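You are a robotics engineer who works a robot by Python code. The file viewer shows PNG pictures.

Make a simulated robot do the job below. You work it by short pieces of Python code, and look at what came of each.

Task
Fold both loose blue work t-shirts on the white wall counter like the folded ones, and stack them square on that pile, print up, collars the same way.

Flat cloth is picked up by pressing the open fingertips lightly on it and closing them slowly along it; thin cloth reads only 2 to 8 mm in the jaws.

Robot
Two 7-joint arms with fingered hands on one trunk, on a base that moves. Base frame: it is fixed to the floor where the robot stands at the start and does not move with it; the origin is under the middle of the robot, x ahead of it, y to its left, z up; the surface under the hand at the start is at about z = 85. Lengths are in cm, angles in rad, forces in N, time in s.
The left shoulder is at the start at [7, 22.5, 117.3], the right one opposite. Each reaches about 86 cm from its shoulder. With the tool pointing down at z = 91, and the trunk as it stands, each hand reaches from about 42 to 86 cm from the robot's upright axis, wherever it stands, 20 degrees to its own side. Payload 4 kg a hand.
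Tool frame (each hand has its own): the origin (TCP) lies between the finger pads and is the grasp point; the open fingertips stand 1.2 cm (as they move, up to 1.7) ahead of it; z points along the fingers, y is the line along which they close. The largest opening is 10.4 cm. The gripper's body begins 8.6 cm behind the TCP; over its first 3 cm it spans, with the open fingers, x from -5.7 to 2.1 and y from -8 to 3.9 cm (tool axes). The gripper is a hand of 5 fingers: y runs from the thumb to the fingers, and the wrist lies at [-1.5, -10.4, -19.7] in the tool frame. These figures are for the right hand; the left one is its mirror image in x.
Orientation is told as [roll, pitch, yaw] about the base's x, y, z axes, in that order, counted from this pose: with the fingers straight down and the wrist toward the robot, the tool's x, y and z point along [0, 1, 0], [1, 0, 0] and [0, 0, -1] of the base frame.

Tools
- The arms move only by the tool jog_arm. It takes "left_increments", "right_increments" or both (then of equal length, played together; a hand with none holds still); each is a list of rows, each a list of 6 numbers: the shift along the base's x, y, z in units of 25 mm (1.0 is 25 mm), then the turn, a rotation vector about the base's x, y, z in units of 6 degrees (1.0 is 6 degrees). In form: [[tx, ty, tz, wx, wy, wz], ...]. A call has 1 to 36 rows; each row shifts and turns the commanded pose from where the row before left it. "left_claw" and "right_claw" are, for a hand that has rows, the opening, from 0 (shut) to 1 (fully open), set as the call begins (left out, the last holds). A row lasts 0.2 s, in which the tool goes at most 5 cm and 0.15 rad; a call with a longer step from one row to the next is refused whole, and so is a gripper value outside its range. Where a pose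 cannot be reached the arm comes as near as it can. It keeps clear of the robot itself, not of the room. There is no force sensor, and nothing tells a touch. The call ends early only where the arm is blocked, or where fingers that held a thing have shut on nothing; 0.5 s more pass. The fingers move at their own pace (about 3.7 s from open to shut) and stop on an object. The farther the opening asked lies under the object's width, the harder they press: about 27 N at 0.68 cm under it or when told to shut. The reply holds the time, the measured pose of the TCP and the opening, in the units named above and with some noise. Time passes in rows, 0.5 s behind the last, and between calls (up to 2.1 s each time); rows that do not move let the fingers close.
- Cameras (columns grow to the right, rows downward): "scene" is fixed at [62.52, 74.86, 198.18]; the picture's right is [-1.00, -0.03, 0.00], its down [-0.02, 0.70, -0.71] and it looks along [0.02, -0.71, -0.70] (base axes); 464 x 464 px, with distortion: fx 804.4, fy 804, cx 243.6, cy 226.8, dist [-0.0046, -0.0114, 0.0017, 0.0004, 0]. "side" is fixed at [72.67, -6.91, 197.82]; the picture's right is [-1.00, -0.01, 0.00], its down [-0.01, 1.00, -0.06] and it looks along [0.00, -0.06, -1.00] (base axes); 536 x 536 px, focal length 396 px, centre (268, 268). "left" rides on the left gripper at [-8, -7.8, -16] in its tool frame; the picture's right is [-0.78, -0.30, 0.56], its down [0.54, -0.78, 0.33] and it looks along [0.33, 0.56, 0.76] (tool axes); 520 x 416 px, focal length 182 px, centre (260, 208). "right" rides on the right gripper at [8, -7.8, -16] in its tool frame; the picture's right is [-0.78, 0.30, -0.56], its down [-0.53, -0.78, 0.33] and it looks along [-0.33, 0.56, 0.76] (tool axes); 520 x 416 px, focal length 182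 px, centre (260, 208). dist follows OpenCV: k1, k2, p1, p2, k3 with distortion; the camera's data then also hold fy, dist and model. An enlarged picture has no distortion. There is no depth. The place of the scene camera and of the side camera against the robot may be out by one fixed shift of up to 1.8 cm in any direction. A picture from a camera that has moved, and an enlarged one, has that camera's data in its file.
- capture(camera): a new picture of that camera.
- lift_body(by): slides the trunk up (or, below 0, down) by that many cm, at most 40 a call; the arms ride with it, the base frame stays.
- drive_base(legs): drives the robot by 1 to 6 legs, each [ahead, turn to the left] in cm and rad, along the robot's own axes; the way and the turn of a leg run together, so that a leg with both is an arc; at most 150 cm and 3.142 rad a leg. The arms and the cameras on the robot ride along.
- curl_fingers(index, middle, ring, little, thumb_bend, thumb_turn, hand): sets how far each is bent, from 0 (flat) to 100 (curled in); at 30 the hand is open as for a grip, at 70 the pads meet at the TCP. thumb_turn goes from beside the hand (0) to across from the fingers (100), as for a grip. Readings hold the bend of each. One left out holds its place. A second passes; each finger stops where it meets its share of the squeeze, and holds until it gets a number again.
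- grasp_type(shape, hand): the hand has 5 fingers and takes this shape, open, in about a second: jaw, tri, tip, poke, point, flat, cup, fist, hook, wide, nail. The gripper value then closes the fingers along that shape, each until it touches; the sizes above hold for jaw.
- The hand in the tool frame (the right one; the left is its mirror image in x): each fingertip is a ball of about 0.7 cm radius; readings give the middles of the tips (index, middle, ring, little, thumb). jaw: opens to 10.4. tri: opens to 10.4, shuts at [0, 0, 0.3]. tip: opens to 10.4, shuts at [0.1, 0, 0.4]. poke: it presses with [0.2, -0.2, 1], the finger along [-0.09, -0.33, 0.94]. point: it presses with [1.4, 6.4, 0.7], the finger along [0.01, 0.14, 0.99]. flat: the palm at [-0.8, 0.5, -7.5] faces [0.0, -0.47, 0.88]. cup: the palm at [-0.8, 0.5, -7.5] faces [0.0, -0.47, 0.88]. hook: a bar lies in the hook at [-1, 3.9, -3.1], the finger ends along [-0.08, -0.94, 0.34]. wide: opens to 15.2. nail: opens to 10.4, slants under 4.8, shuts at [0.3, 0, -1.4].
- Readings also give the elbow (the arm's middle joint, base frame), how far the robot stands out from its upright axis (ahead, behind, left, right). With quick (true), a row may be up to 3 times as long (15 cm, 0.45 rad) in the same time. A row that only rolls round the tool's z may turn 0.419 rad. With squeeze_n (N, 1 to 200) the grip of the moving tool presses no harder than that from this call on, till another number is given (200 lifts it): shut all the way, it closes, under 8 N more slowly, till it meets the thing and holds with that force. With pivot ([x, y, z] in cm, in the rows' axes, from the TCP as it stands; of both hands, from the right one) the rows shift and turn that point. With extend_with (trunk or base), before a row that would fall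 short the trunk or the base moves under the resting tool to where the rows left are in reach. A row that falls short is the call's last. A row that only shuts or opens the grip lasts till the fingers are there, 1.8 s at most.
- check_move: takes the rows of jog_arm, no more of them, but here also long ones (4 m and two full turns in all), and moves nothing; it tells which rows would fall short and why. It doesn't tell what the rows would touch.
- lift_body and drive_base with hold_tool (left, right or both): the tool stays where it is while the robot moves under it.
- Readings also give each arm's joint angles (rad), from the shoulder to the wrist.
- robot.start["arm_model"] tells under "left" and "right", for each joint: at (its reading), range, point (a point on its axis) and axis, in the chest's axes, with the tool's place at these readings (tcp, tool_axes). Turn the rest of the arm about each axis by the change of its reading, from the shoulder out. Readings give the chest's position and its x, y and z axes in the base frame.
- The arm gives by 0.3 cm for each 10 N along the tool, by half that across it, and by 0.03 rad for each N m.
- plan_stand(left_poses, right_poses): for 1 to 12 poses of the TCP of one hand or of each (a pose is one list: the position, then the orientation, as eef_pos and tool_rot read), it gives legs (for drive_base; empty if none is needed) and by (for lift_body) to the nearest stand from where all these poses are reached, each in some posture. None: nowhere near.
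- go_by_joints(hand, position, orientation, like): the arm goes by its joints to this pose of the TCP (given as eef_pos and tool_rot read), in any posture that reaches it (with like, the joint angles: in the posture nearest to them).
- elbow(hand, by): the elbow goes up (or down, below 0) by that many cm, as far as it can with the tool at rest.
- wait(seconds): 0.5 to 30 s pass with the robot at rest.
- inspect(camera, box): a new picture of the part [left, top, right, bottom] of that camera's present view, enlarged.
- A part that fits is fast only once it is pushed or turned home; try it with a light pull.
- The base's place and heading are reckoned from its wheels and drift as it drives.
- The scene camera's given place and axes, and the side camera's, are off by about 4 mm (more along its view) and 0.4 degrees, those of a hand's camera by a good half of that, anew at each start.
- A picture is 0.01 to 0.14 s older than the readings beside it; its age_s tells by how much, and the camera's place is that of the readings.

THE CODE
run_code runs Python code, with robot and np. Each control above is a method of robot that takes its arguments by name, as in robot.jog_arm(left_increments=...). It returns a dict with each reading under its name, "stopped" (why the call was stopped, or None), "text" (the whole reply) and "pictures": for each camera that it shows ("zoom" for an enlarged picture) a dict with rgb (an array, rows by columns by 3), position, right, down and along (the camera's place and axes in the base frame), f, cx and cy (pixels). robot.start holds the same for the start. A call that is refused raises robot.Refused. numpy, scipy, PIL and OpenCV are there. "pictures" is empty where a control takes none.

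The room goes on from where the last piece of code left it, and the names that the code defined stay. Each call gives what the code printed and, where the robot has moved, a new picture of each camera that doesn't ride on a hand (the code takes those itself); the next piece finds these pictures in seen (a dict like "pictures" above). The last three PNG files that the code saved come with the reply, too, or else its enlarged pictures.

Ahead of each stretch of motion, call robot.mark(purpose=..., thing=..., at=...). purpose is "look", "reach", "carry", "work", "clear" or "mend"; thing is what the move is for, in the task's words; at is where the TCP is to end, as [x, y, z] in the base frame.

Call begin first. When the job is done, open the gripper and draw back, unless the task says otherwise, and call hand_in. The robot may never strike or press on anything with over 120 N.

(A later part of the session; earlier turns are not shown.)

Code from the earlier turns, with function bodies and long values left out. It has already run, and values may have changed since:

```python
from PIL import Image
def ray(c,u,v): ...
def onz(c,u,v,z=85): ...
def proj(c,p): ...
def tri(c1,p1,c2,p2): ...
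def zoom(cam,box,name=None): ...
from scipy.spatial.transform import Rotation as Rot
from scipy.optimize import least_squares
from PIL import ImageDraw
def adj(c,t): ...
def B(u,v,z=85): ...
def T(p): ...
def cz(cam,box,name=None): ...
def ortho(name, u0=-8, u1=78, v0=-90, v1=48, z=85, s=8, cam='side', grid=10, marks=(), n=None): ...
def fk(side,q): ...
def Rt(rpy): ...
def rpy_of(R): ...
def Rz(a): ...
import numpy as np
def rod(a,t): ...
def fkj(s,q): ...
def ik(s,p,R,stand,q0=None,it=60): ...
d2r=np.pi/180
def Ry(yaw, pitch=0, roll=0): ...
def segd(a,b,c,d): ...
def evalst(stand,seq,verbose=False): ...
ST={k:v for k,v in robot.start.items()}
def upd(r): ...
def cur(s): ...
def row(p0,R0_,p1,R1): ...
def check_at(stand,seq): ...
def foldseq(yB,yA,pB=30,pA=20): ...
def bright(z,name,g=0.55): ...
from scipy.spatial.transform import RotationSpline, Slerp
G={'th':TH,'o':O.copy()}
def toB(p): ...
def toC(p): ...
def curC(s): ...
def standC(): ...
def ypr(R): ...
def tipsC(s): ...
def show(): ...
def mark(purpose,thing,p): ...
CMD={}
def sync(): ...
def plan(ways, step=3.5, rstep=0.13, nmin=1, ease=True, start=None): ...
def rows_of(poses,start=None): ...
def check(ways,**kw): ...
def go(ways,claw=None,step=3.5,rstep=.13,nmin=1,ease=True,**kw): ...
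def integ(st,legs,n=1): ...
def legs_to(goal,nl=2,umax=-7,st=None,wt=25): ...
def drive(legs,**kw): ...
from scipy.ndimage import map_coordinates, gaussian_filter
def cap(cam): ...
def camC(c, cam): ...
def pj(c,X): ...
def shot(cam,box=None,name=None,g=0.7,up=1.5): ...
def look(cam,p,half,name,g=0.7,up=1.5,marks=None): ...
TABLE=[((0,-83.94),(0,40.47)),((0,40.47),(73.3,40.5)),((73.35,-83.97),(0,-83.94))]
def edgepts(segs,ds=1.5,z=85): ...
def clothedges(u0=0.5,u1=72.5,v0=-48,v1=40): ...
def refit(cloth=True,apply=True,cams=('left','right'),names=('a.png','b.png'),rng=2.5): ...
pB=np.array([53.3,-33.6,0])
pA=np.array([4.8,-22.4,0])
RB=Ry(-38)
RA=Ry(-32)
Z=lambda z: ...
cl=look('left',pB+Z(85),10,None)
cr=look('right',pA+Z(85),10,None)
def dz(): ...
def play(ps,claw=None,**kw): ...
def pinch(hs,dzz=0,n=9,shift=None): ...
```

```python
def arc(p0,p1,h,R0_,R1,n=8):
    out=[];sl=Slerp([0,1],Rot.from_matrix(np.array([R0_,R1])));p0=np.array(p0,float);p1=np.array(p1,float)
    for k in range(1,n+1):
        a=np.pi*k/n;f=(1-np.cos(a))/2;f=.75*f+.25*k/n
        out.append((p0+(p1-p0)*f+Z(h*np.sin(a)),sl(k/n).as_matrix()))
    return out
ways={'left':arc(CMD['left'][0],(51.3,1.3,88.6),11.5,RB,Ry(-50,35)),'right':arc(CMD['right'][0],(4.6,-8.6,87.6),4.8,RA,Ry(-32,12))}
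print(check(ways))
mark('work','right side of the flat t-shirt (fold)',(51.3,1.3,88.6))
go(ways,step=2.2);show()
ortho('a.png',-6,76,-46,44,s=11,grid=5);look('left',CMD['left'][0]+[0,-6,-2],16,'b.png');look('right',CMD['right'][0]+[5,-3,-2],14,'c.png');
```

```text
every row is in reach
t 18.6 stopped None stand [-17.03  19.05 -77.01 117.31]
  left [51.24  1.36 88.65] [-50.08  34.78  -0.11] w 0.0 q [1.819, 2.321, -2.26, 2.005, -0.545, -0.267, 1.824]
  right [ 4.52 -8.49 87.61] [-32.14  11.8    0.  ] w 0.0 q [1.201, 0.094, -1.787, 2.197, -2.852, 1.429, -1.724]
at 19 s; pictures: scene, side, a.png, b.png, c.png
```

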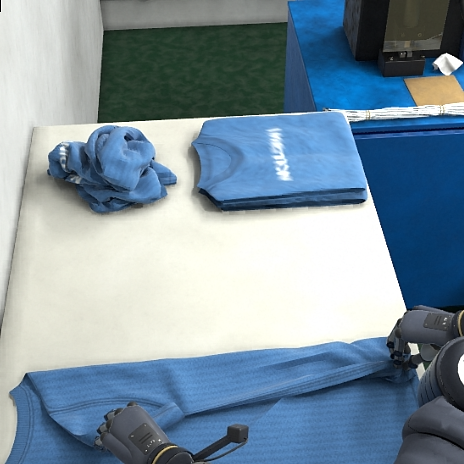

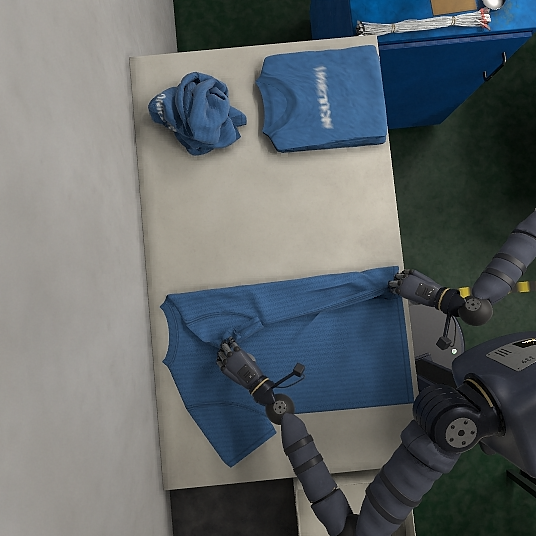

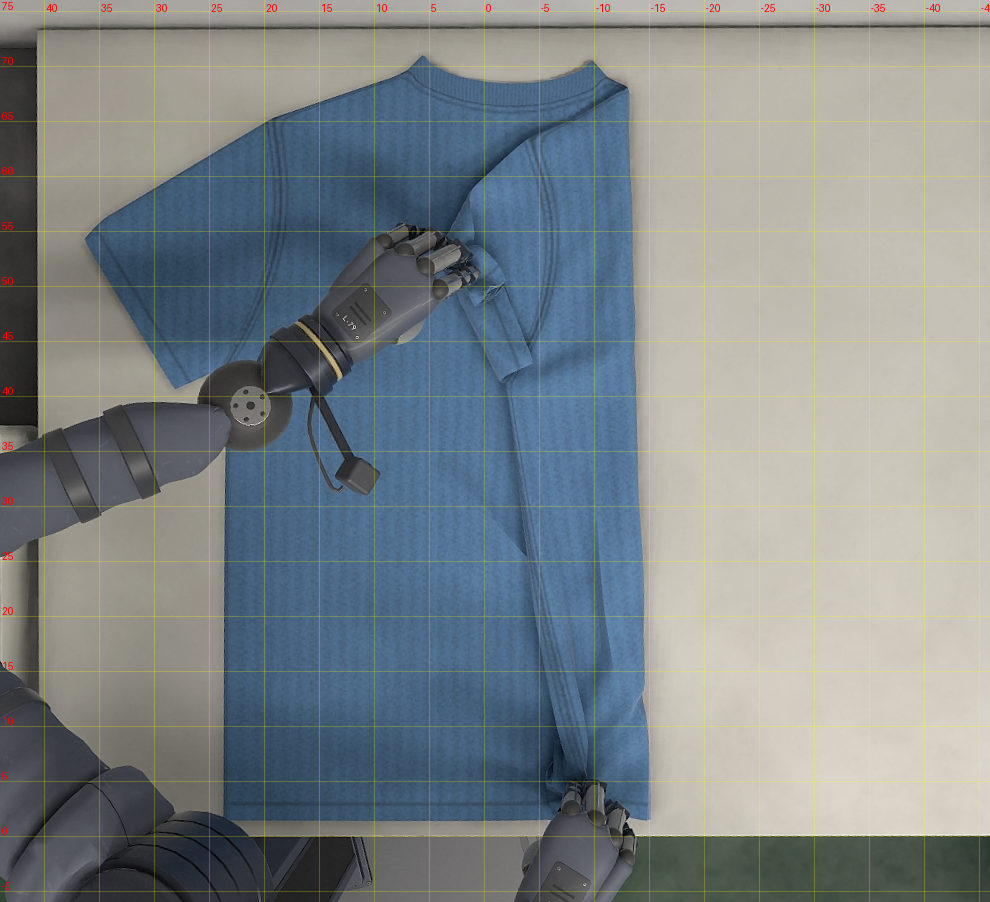

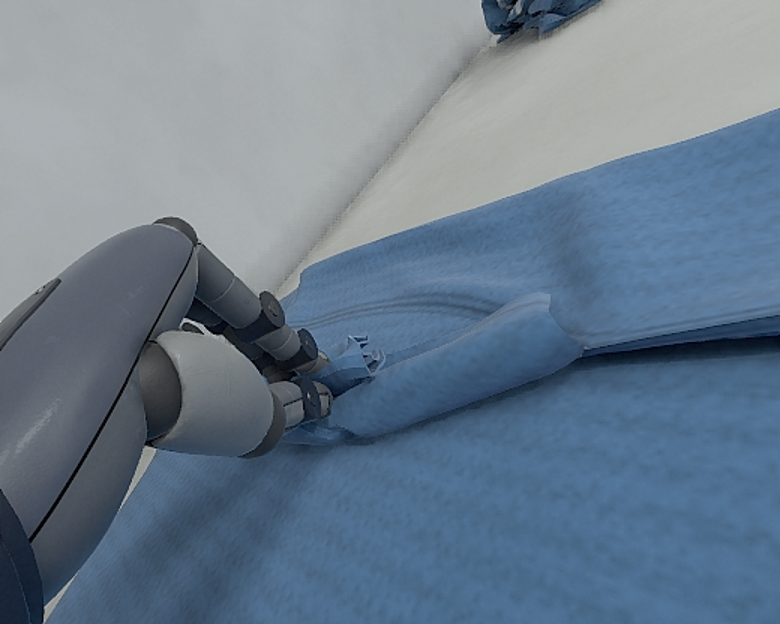

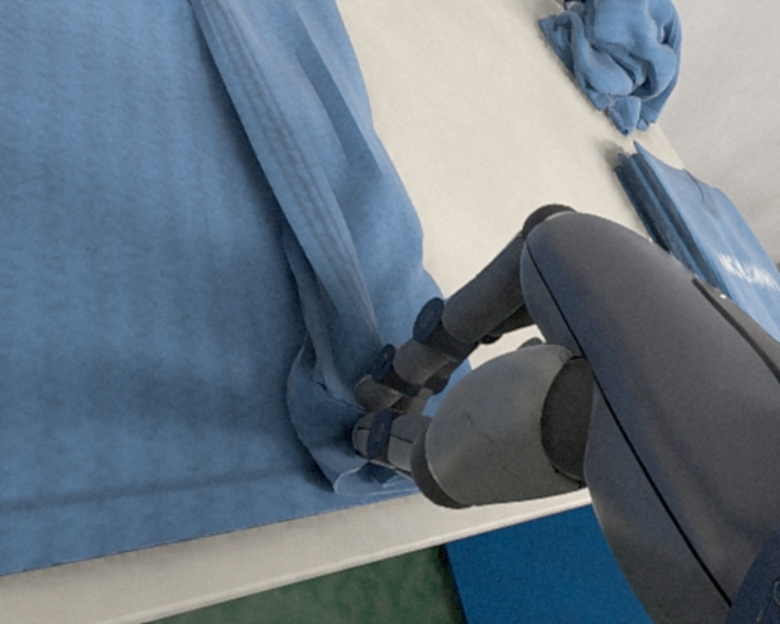

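```python
RB2=Ry(-50,35);RA2=Ry(-32,12)
ways={'left':[((51.5,-1.5,91.5),RB2),((51.6,-4.2,90.5),RB2),((51.6,-4.0,88.4),RB2)],'right':[((4.6,-8.9,88.2),RA2),((4.6,-9.2,88.0),RA2),((4.6,-9.2,87.4),RA2)]}
mark('work','right side of the flat t-shirt (fold)',(51.6,-4,88.4))
go(ways,step=1.5);show()
ortho('a.png',-6,76,-46,44,s=11,grid=5);look('left',CMD['left'][0]+[0,-6,-2],16,'b.png');look('scene',(35,-12,85),36,'c.png',up=2);
```

```text
t 20.7 stopped None stand [-17.03  19.05 -77.01 117.31]
  left [51.6  -3.93 88.43] [-50.25  35.12   0.29] w 0.0 q [1.854, 2.142, -2.33, 1.977, -0.504, -0.417, 1.855]
  right [ 4.59 -9.06 87.44] [-32.14  11.69   0.  ] w 0.0 q [1.204, 0.106, -1.785, 2.187, -2.848, 1.408, -1.733]
at 22 s; pictures: scene, side, a.png, b.png, c.png
```

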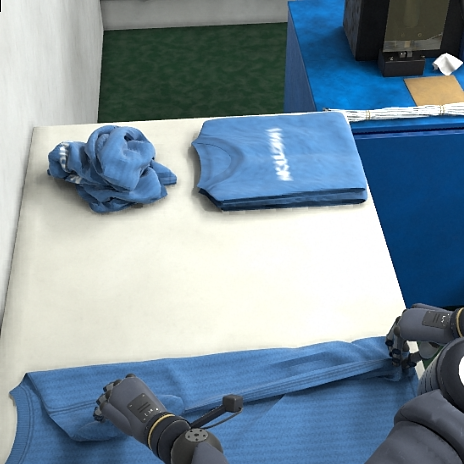

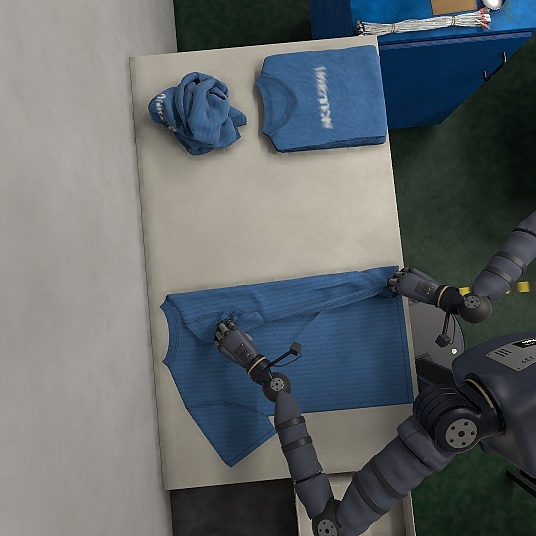

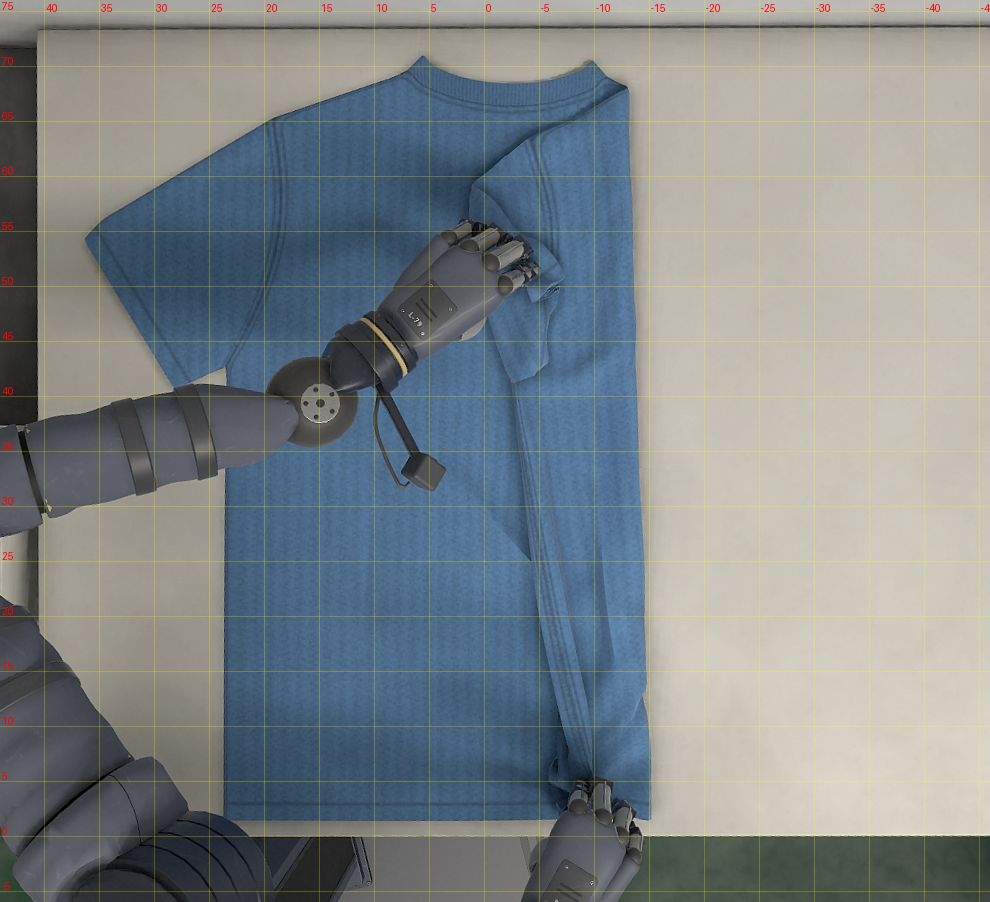

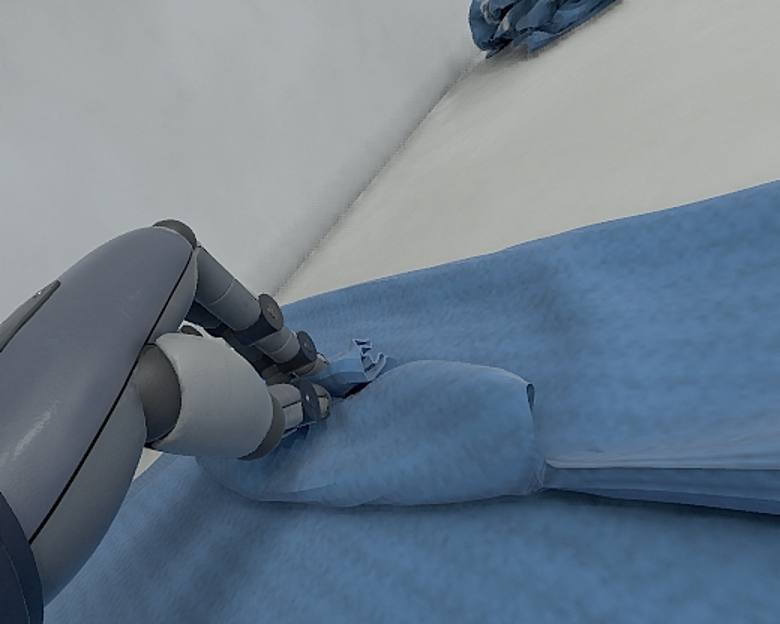

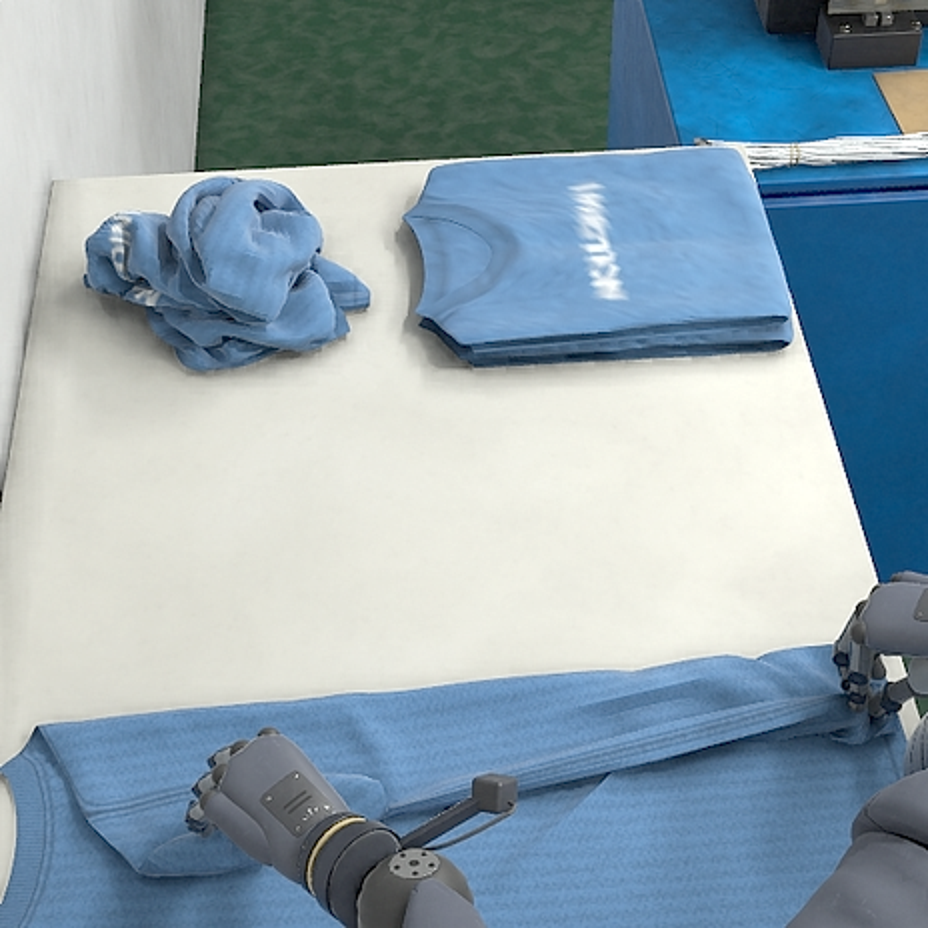

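```python
RB3=Ry(-60,42)
ways={'left':[((51.8,-7,94),Ry(-48,25)),((52,-13,98.5),Ry(-45,15)),((52,-18,99),Ry(-45,15)),((52,-13,97),Ry(-50,25)),((51.8,-7.5,93.5),Ry(-56,36)),((51.6,-3.6,88.5),RB3)],
      'right':[((4.8,-11,89.5),RA2),((5,-14,91),RA2),((5,-16,91),RA2),((5,-13.5,90.5),RA2),((4.8,-11,89.3),RA2),((4.6,-9.0,87.4),RA2)]}
print(check(ways))
mark('mend','right side of the flat t-shirt (fold line)',(51.6,-3.6,88.5))
go(ways,step=1.8);show()
ortho('a.png',-6,76,-46,44,s=11,grid=5);look('left',CMD['left'][0]+[0,-6,-2],16,'b.png');look('scene',(35,-12,85),36,'c.png',up=2);
```

```text
every row is in reach
t 28.4 stopped None stand [-17.03  19.05 -77.01 117.37]
  left [51.56 -3.54 88.46] [-60.05  42.11  -0.29] w 0.0 q [2.196, 2.402, -2.368, 1.852, -0.983, 0.037, 2.019]
  right [ 4.6  -8.88 87.47] [-32.14  12.09   0.17] w 0.0 q [1.199, 0.106, -1.791, 2.192, -2.862, 1.408, -1.726]
at 28 s; pictures: scene, side, a.png, b.png, c.png
```

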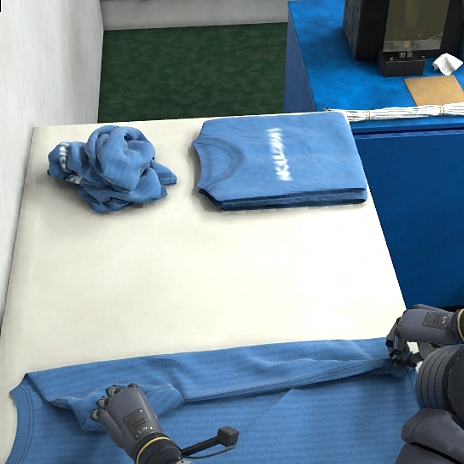

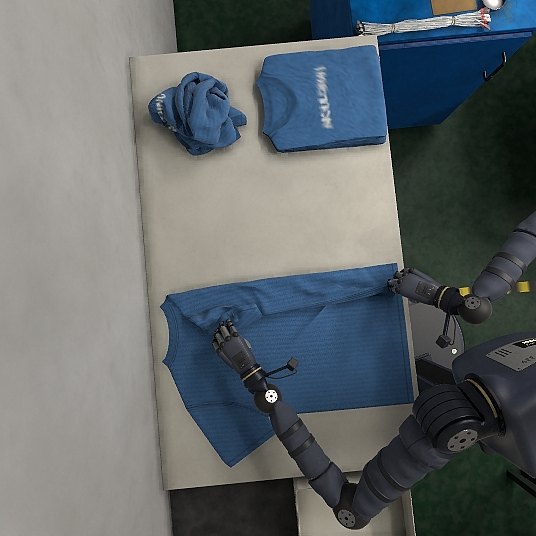

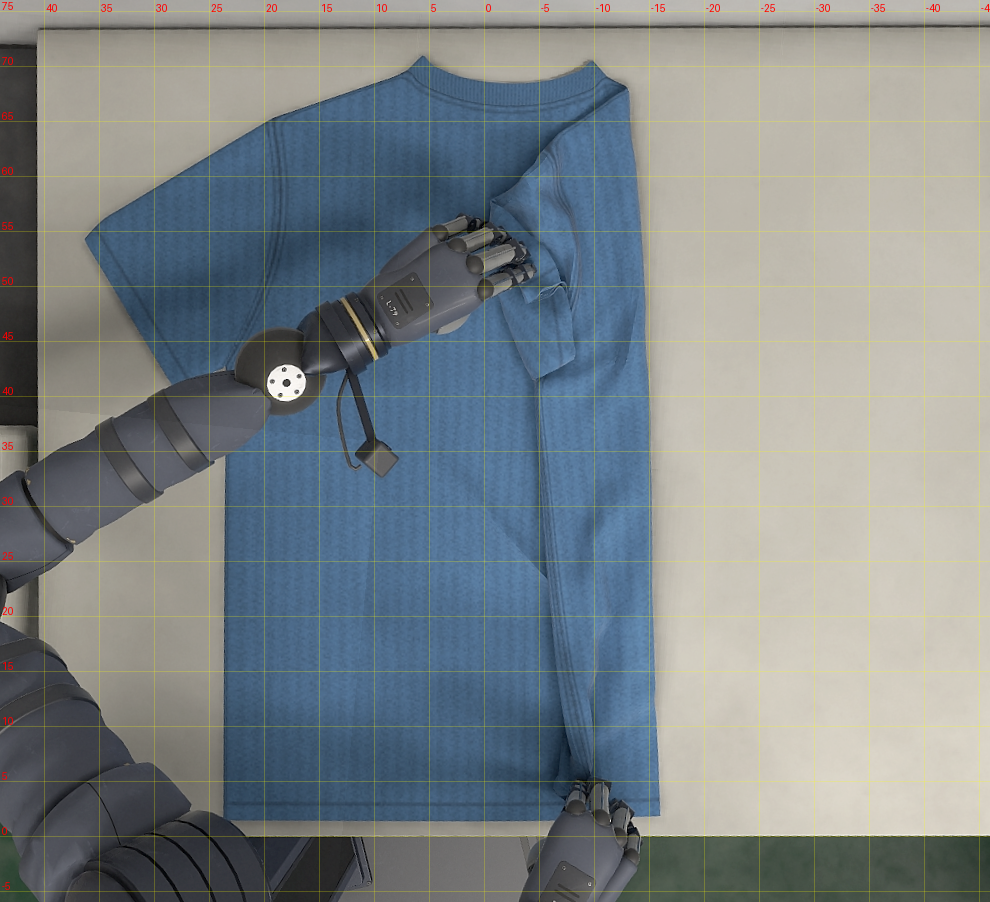

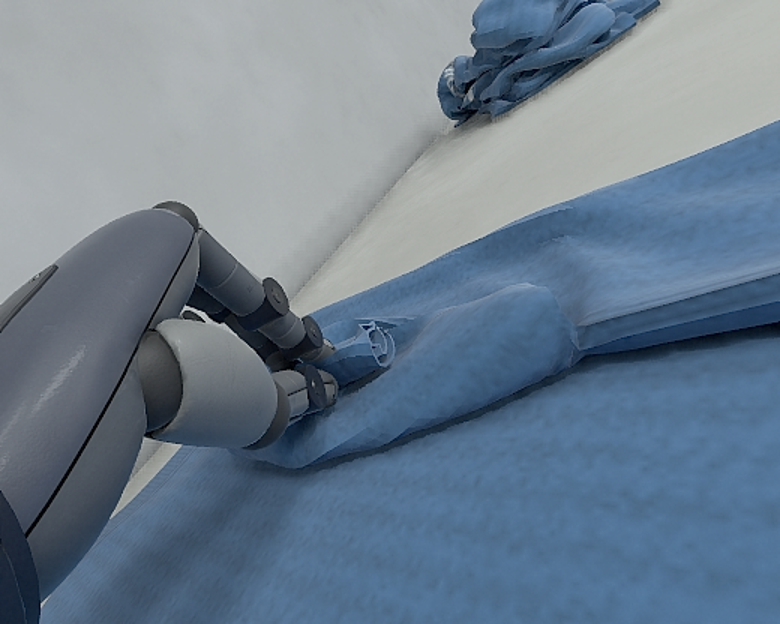

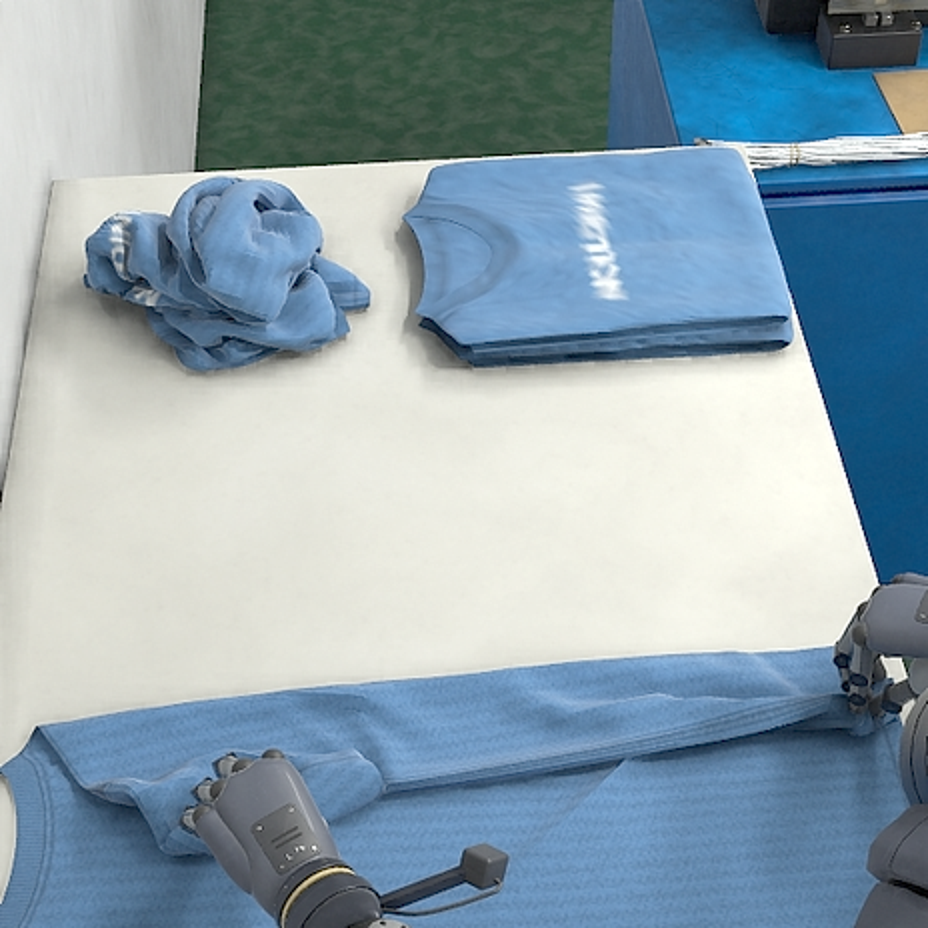

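```python
def rel(fwd,left,z,yaw,pitch=0,st=None):
    st=st or standC();p=Rz(st[2])@[fwd,left,0]+[st[0],st[1],z];return (p,Ry(yaw+st[2]/d2r,pitch))
mark('clear','right side of the flat t-shirt',(51,2,92))
go({'left':[((51.2,-1.0,88.8),RB3),((50.6,0.5,89.2),RB3)],'right':[((4.6,-8.3,87.5),RA2),((4.6,-8.0,87.8),RA2)]},claw={'left':4.4,'right':4.4},nmin=7,ease=False)
ways={'left':[((49.5,3,93),Ry(-58,35)),((42,-6,101),Ry(-65,15)),rel(50,20,104,-20)],'right':[((4.6,-8.5,93),Ry(-32,5)),((2,-18,100),Ry(-45,0)),rel(52,-14,104,-5)]}
print(check(ways))
go(ways);show()
ortho('a.png',-6,76,-46,44,s=11,grid=5);look('scene',(35,-12,85),36,'c.png',up=2);
```

```text
every row is in reach
t 34.3 stopped None stand [-17.03  19.05 -77.01 117.29]
  left [ 13.69 -25.08 104.05] [-97.06   0.11   0.11] w 4.36 q [-0.456, 2.519, 0.361, 2.142, 1.59, -0.412, 0.913]
  right [-18.99 -34.71 104.06] [-81.93  -0.    -0.11] w 4.36 q [1.475, 0.749, -1.239, 2.093, -2.145, 1.703, -1.84]
at 34 s; pictures: scene, side, a.png, c.png
```

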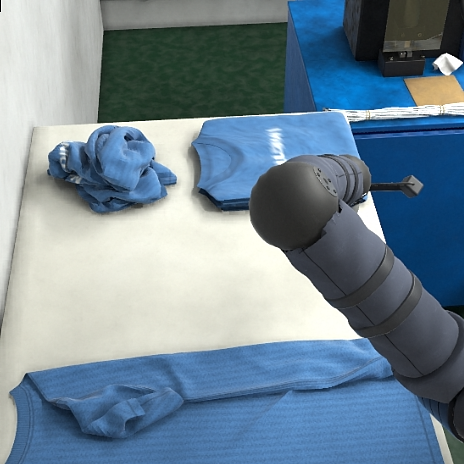

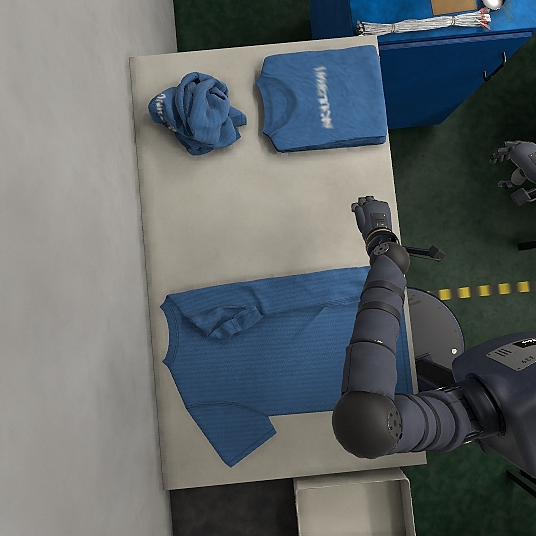

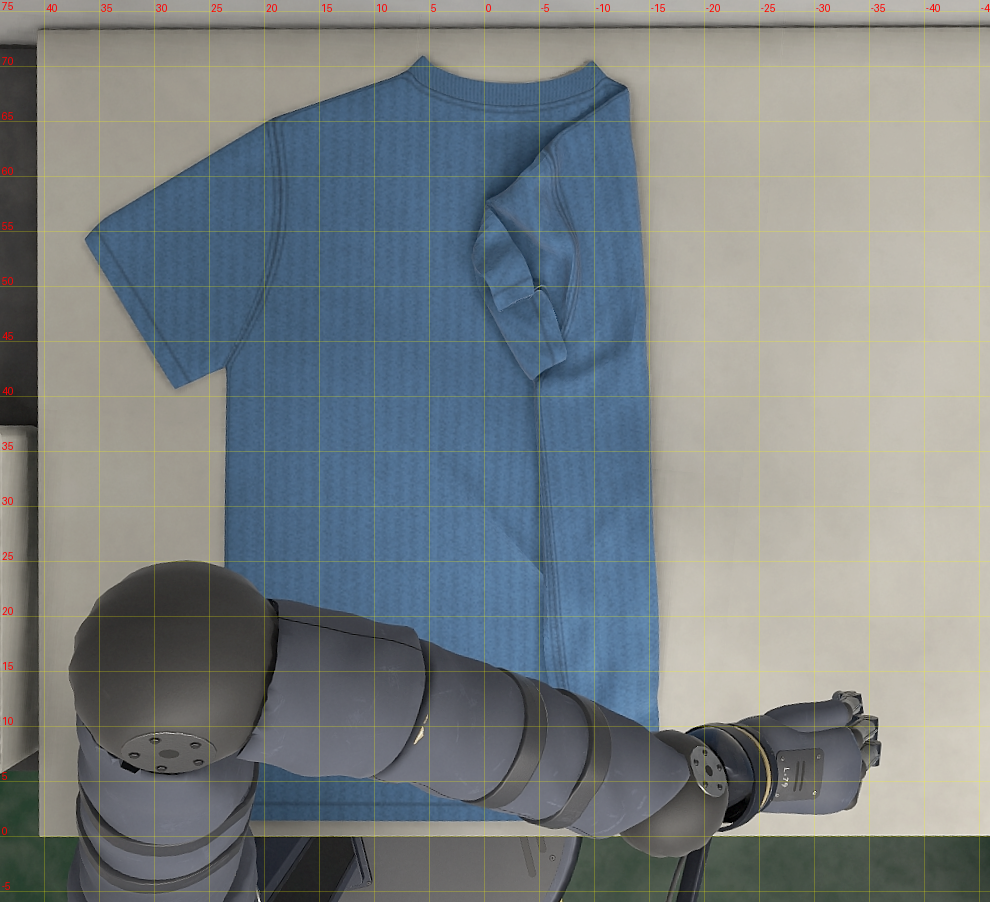

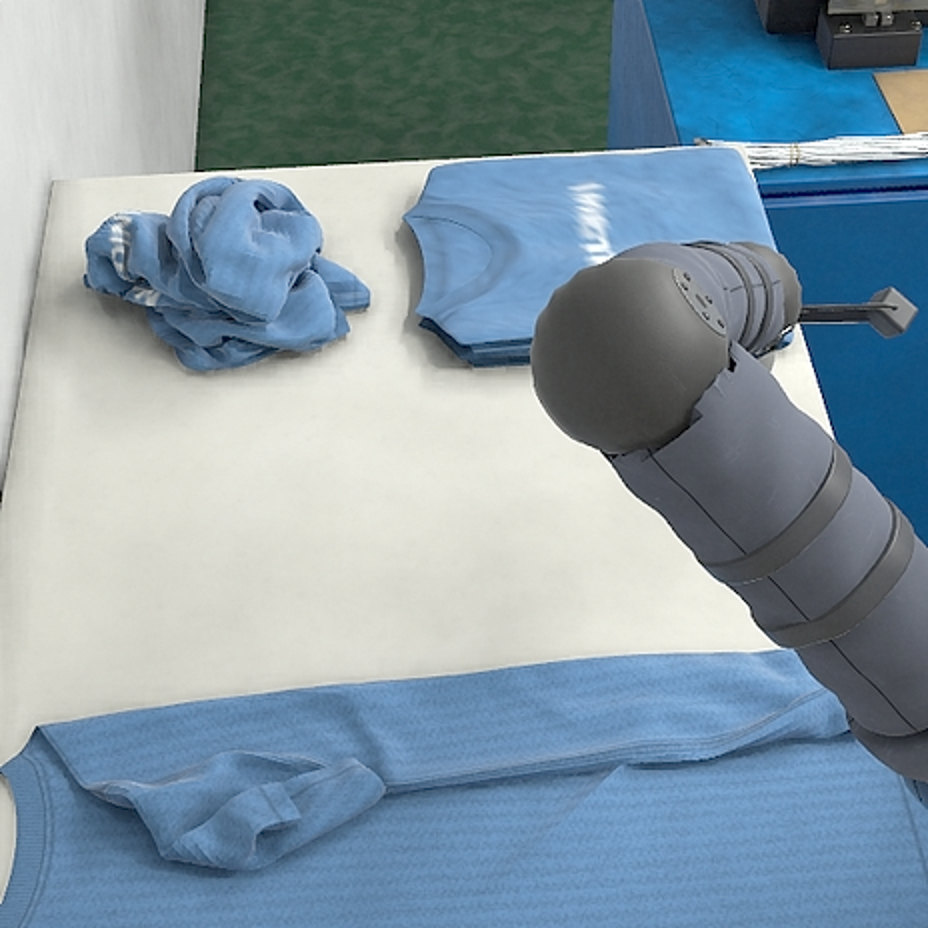

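```python
def foldseq2(yB,yA,pB=30,pA=10):
    return [{'right':((53,33,93),Ry(yB)),'left':((4,21,93),Ry(yA))},
            {'right':((53,33,86.3),Ry(yB)),'left':((4,21,86.3),Ry(yA))},
             {'right':((53,12,99),Ry(yB,pB/2)),'left':((4,12,92),Ry(yA,pA/2))},
             {'right':((53,-6,88.5),Ry(yB,pB)),'left':((4,4,87.5),Ry(yA,pA))},
             {'right':((53,-6,98),Ry(yB,pB)),'left':((4,4,98),Ry(yA,pA))}]
for goal in((-17,-21,76*d2r,117.3),(-12,-26,76*d2r,117.3),(-10,-29,72*d2r,117.3)):
  for yB,yA in((38,32),(55,45),(55,70)):
    seq=foldseq2(yB,yA)
    print(goal[:2],yB,yA,np.round(evalst(goal,seq),1),check_at(goal,seq)[:330])
print(ST['left_elbow'],ST['stands out'])
look('side',(52,-4,86),14,'a.png');look('scene',(52,-4,86),14,'b.png');
```

```text
(-17, -21) 38 32 [ 0.2 23.1 20.8 60.7] left hand would fall short: row 1, 2, 3, 4, 5 (row 1: joint 1, 2 at its end (1 is at the shoulder); short by 15.0 cm and 0.192 rad; another posture of the arm reaches the last pose; with extend_with the robot looks for a place from which the rows are in reach)
(-17, -21) 55 45 [ 0.  20.1 19.3 61.1] left hand would fall short: row 1, 2, 3, 4, 5 (row 1: joint 1, 2 at its end (1 is at the shoulder); short by 15.9 cm and 0.087 rad; another posture of the arm reaches the last pose; with extend_with the robot looks for a place from which the rows are in reach)
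(-17, -21) 55 70 [ 0.  14.3 19.5 61.1] left hand would fall short: row 1, 2, 3, 4, 5 (row 1: joint 1, 2 at its end (1 is at the shoulder); short by 17.6 cm and 0.14 rad; the last pose is in reach with the trunk moved by -15.0 cm; with extend_with the robot looks for a place from which the rows are in reach)
(-12, -26) 38 32 [ 1.7 30.  24.3 61.6] left hand would fall short: row 1, 2, 3, 4, 5 (row 1: joint 1, 2 at its end (1 is at the shoulder); short by 9.5 cm and 0.14 rad; another posture of the arm reaches the last pose; with extend_with the robot looks for a place from which the rows are in reach)
right hand would fall short: row 4 (row 4: joint 2, 5 at its end (1 is 
(-12, -26) 55 45 [ 0.  27.2 22.  61.6] left hand would fall short: row 1, 2, 3, 4, 5 (row 1: joint 1, 2 at its end (1 is at the shoulder); short by 10.3 cm and 0.087 rad; another posture of the arm reaches the last pose; with extend_with the robot looks for a place from which the rows are in reach)
(-12, -26) 55 70 [ 0.  21.3 20.2 61.6] left hand would fall short: row 1, 2, 3, 4, 5 (row 1: joint 1, 2 at its end (1 is at the shoulder); short by 12.3 cm and 0.105 rad; another posture of the arm reaches the last pose; with extend_with the robot looks for a place from which the rows are in reach)
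(-10, -29) 38 32 [15.7  0.   0.   0. ] left hand would fall short: row 1, 2, 3, 4, 5 (row 1: joint 1, 2 at its end (1 is at the shoulder); short by 4.3 cm and 0.052 rad; another posture of the arm reaches the last pose; with extend_with the robot looks for a place from which the rows are in reach)
right hand would fall short: row 4, 5 (row 4: joint 5 at its end (1 is
(-10, -29) 55 45 [ 0.3 31.9 24.6 64.1] left hand would fall short: row 1, 2, 3, 4, 5 (row 1: joint 1, 2 at its end (1 is at the shoulder); short by 5.3 cm and 0.035 rad; another posture of the arm reaches the last pose; with extend_with the robot looks for a place from which the rows are in reach)
(-10, -29) 55 70 [ 0.1 26.2 22.1 64.1] left hand would fall short: row 1, 2, 3, 4, 5 (row 1: joint 1, 2 at its end (1 is at the shoulder); short by 7.5 cm and 0.122 rad; another posture of the arm reaches the last pose; with extend_with the robot looks for a place from which the rows are in reach)
[59.3, 11.4, 140.9] [58.0, 27.0, 49.0, 51.0]
at 34 s; pictures: scene, side, a.png, b.png
```

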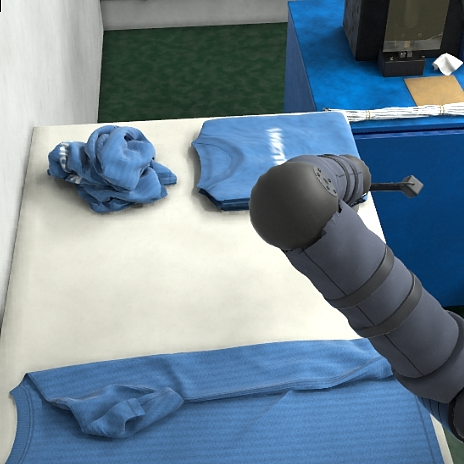

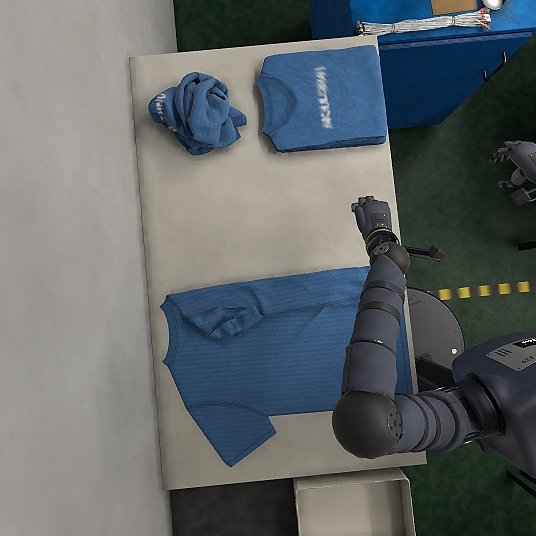

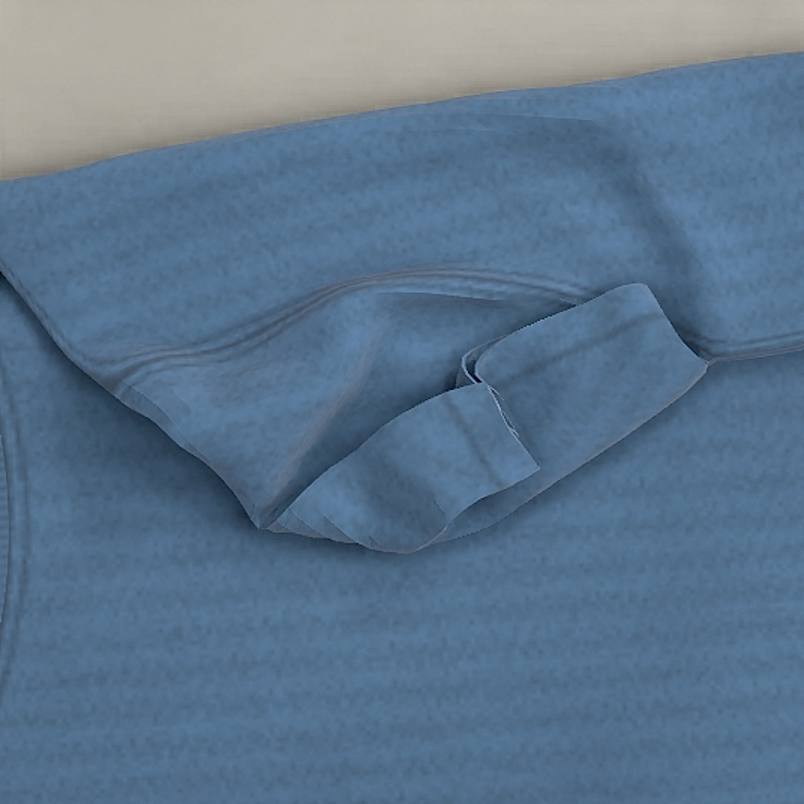

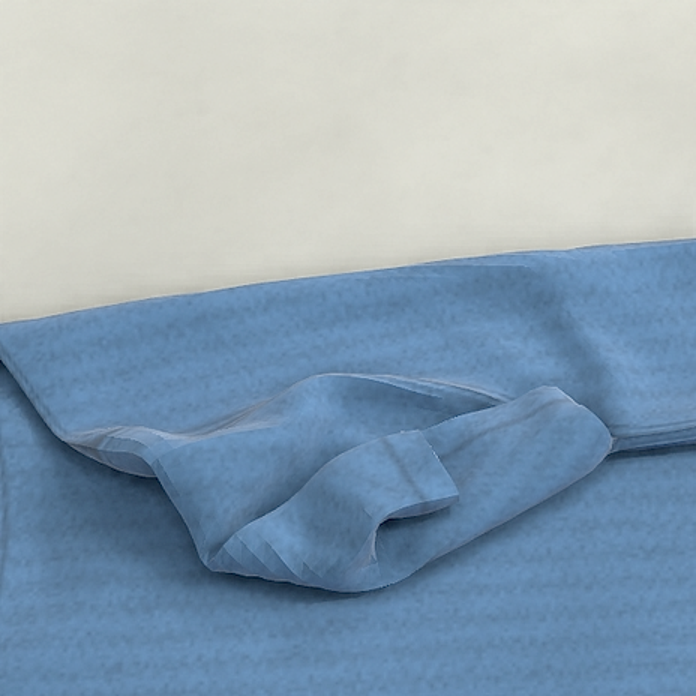

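```python
goal=(-14,-22,76*d2r,117.3)
for nl in(2,3):
    l=legs_to(goal,nl,umax=-10);print(l,integ(standC(),l))
mark('reach','left side of the flat t-shirt',(53,33,92))
drive(l);show()
def refit(cloth=True,apply=True,cams=('left','right'),names=('a.png','b.png'),rng=2.5):
    E=[(edgepts(TABLE),-1)]+([(clothedges(),+1)] if cloth else []);obs=[];pics={}
    for cam in cams:
        c=camC(cap(cam),cam);pics[cam]=c;im=c['rgb'].astype(float);H,Wd=im.shape[:2];red=im[...,0]
        for pts,sg in E:
            for e in pts:
                if sg<0 and (c['position'][:2]-e[:2])@e[3:5]>0: e=e-[0,0,THK,0,0]
                ss=np.arange(-rng,rng+.01,.1);X=e[:3]+ss[:,None]*[e[3],e[4],0];px,d=pj(c,X)
                if d.min()<8 or px.min()<2 or px[:,0].max()>Wd-3 or px[:,1].max()>H-3:continue
                res=np.linalg.norm(px[-1]-px[0])/(2*rng)
                if res<1.6:continue
                if e[2]<84.9 and not USE_THK:continue
                pr=np.array([map_coordinates(im[...,k],[px[:,1]-.5,px[:,0]-.5],order=1) for k in range(3)])
                w=pr[:,:3].mean(1) if sg<0 else pr[:,-3:].mean(1);o=pr[:,-3:].mean(1) if sg<0 else pr[:,:3].mean(1)
                if w[0]<85 or abs(w[0]-w[2])>.25*w[0] or o[0]>.62*w[0]:continue
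                if sg>0 and o[2]<1.5*o[0]:continue
                g=sg*np.gradient(pr[0]);k=g.argmax()
                if g[k]<=0:continue
                m=(g>.4*g[k])&(abs(ss-ss[k])<.8);s0=(ss*g)[m].sum()/g[m].sum()
                obs.append([*(e[:2]+s0*e[3:5]),*e[:2],*e[3:5],res,cam=='left'])
    A=np.array(obs,float).reshape(-1,8);st=np.array(standC()[:2])
    def rs(t):
        R=Rz(t[2])[:2,:2];return (((A[:,:2]-st)@R.T+st+t[:2]-A[:,2:4])*A[:,4:6]).sum(1)
    s=least_squares(lambda t:np.concatenate([rs(t)/.25,t[:2]/2,t[2:]/.03]),np.zeros(3),loss='cauchy');t=s.x;r=rs(t)
    print('refit n',len(A),'left',int(A[:,7].sum()),'n_u',int((abs(A[:,4])>.6).sum()),'n_v',int((abs(A[:,5])>.6).sum()),'shift',t[:2],'deg',round(t[2]/d2r,2),'med res',round(np.median(abs(r)),2) if len(A) else None)
    if apply: setG(t,st)
    for cam,nm in zip(cams,names):
        c=shot(cam,None,nm,up=1.7);im=Image.open(nm);dr=ImageDraw.Draw(im)
        for pts,_ in E:
            px,d=pj(c,pts[:,:3])
            for q in px[d>3]*1.7:dr.ellipse([q[0]-1,q[1]-1,q[0]+1,q[1]+1],fill=(255,0,0))
        im.save(nm)
def setG(t,st):
    stB=toB([*st,0]);old={s_:(toB(CMD[s_][0]),Rz(G['th'])@CMD[s_][1]) for s_ in CMD}
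    G['th']-=t[2];G['o']=(stB-Rz(G['th'])@[*(np.array(st)+t[:2]),0])[:2]
    for s_ in CMD:CMD[s_]=(toC(old[s_][0]),Rz(-G['th'])@old[s_][1])
THK=2.5;USE_THK=False
refit();show();ortho('c.png',-6,76,-46,44,s=11,grid=5);
```

```text
[[41.94, -0.116], [-5.68, 2.787]] [[ -9.99 -22.27  -1.46]
 [-14.   -22.     1.33]]
[[33.11, -0.025], [0.0, 2.323], [-9.64, 0.373]] [[ -9.99 -13.3   -1.37]
 [ -9.99 -13.3    0.95]
 [-13.99 -22.01   1.33]]
t 43.6 stopped None stand [-12.91 -23.27  78.84 117.29]
  left [-22.62  29.04 104.09] [58.27  0.23  0.11] w 4.36 q [-0.454, 2.519, 0.36, 2.143, 1.587, -0.41, 0.918]
  right [ 11.08  24.12 104.14] [73.34  0.11 -0.17] w 4.36 q [1.477, 0.749, -1.239, 2.096, -2.143, 1.705, -1.838]
refit n 44 left 11 n_u 16 n_v 28 shift [-0.03  0.34] deg -1.03 med res 0.13
t 43.6 stopped None stand [-12.94 -22.93  77.81 117.29]
  left [-21.72  29.54 104.09] [57.24  0.23  0.11] w 4.36 q [-0.454, 2.519, 0.36, 2.143, 1.587, -0.41, 0.918]
  right [ 11.89  24.02 104.14] [72.31  0.11 -0.17] w 4.36 q [1.477, 0.749, -1.239, 2.096, -2.143, 1.705, -1.838]
at 44 s; pictures: scene, side, a.png, b.png, c.png
```

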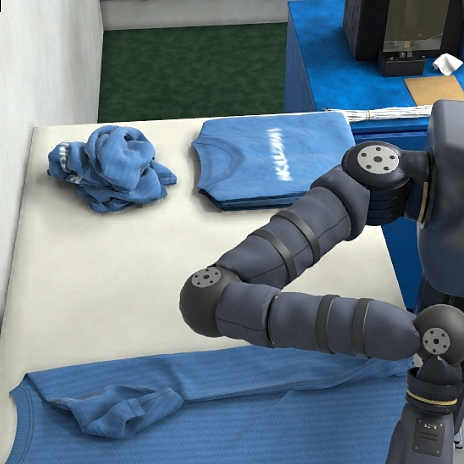

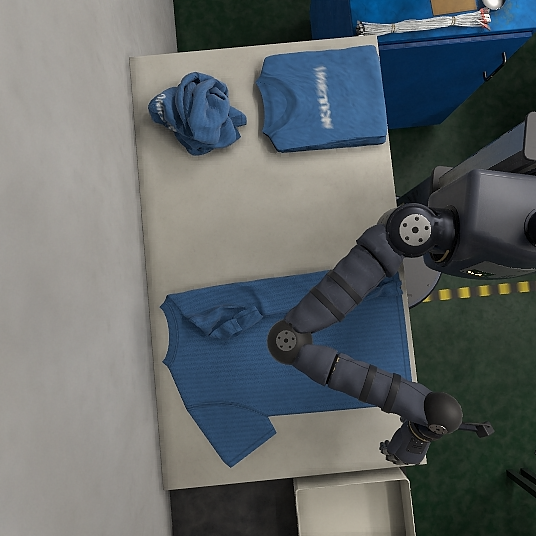

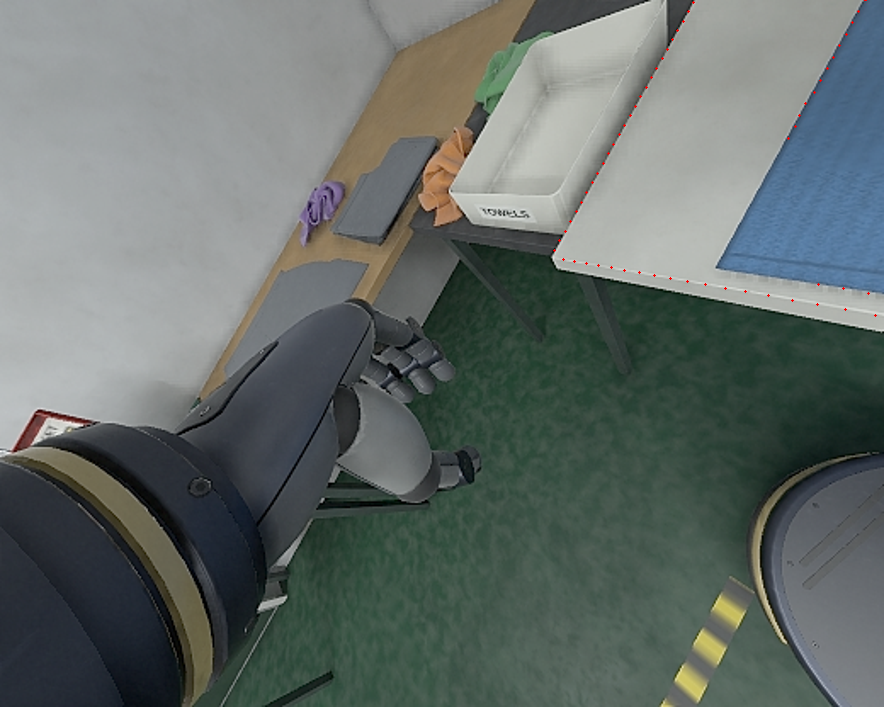

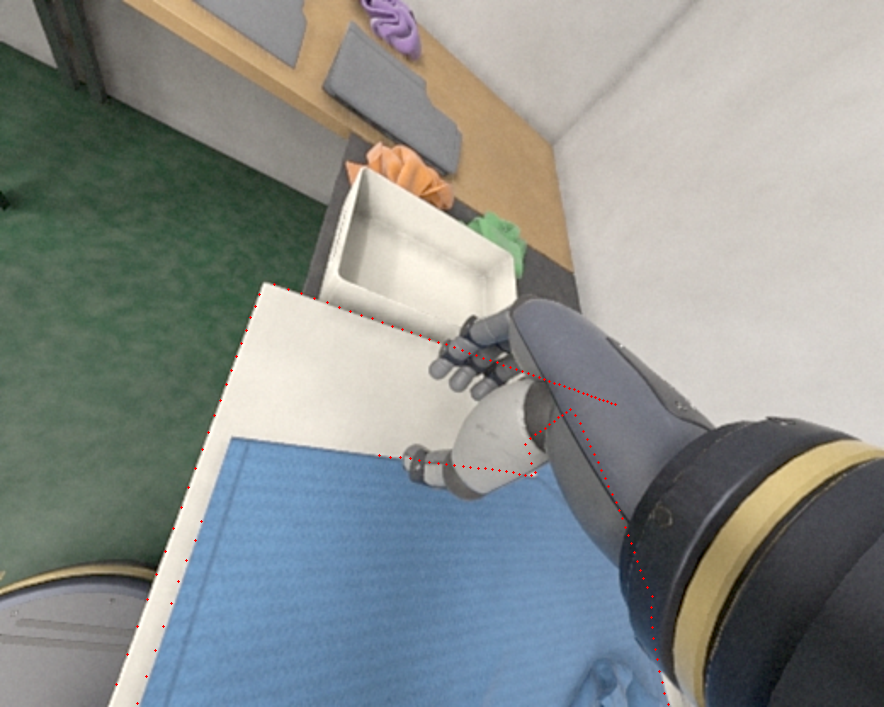

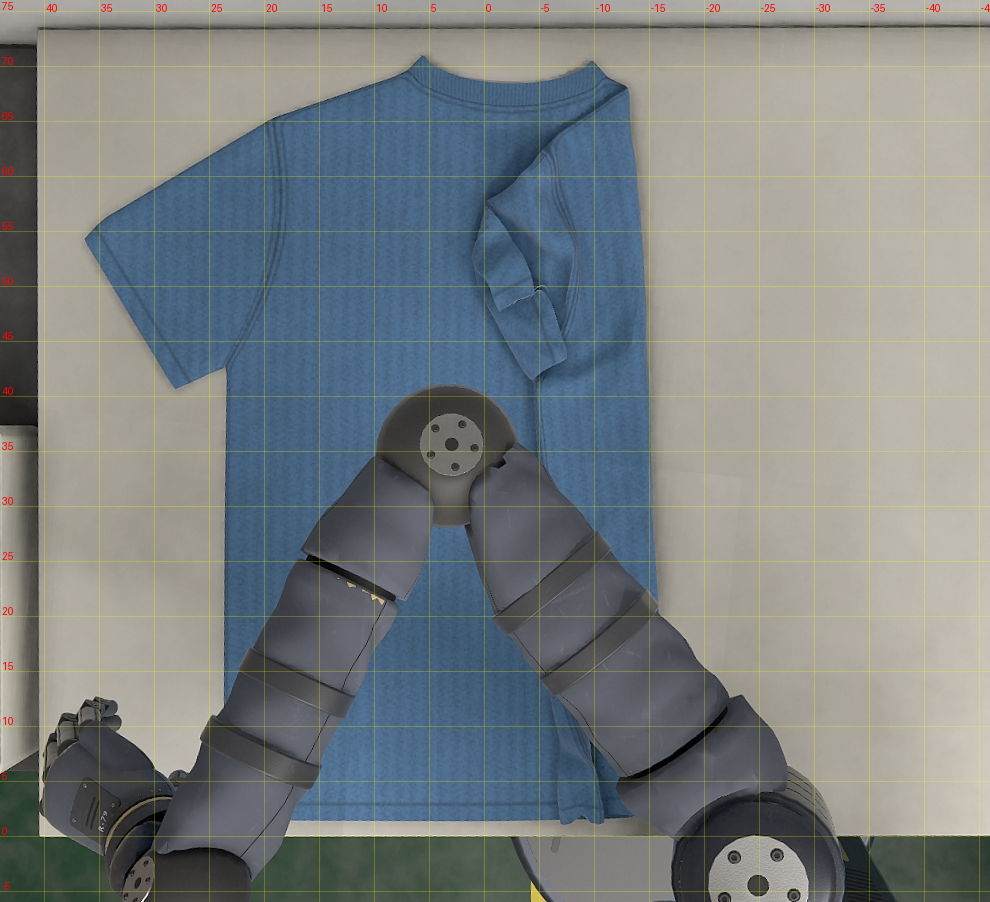

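```python
c1=look('side',(52,-4,86),10,'a.png');c2=look('scene',(52,-4,86),10,'b.png');c3=look('right',(52,-4,86),10,'c.png')
```

```text
at 44 s; pictures: a.png, b.png, c.png
```

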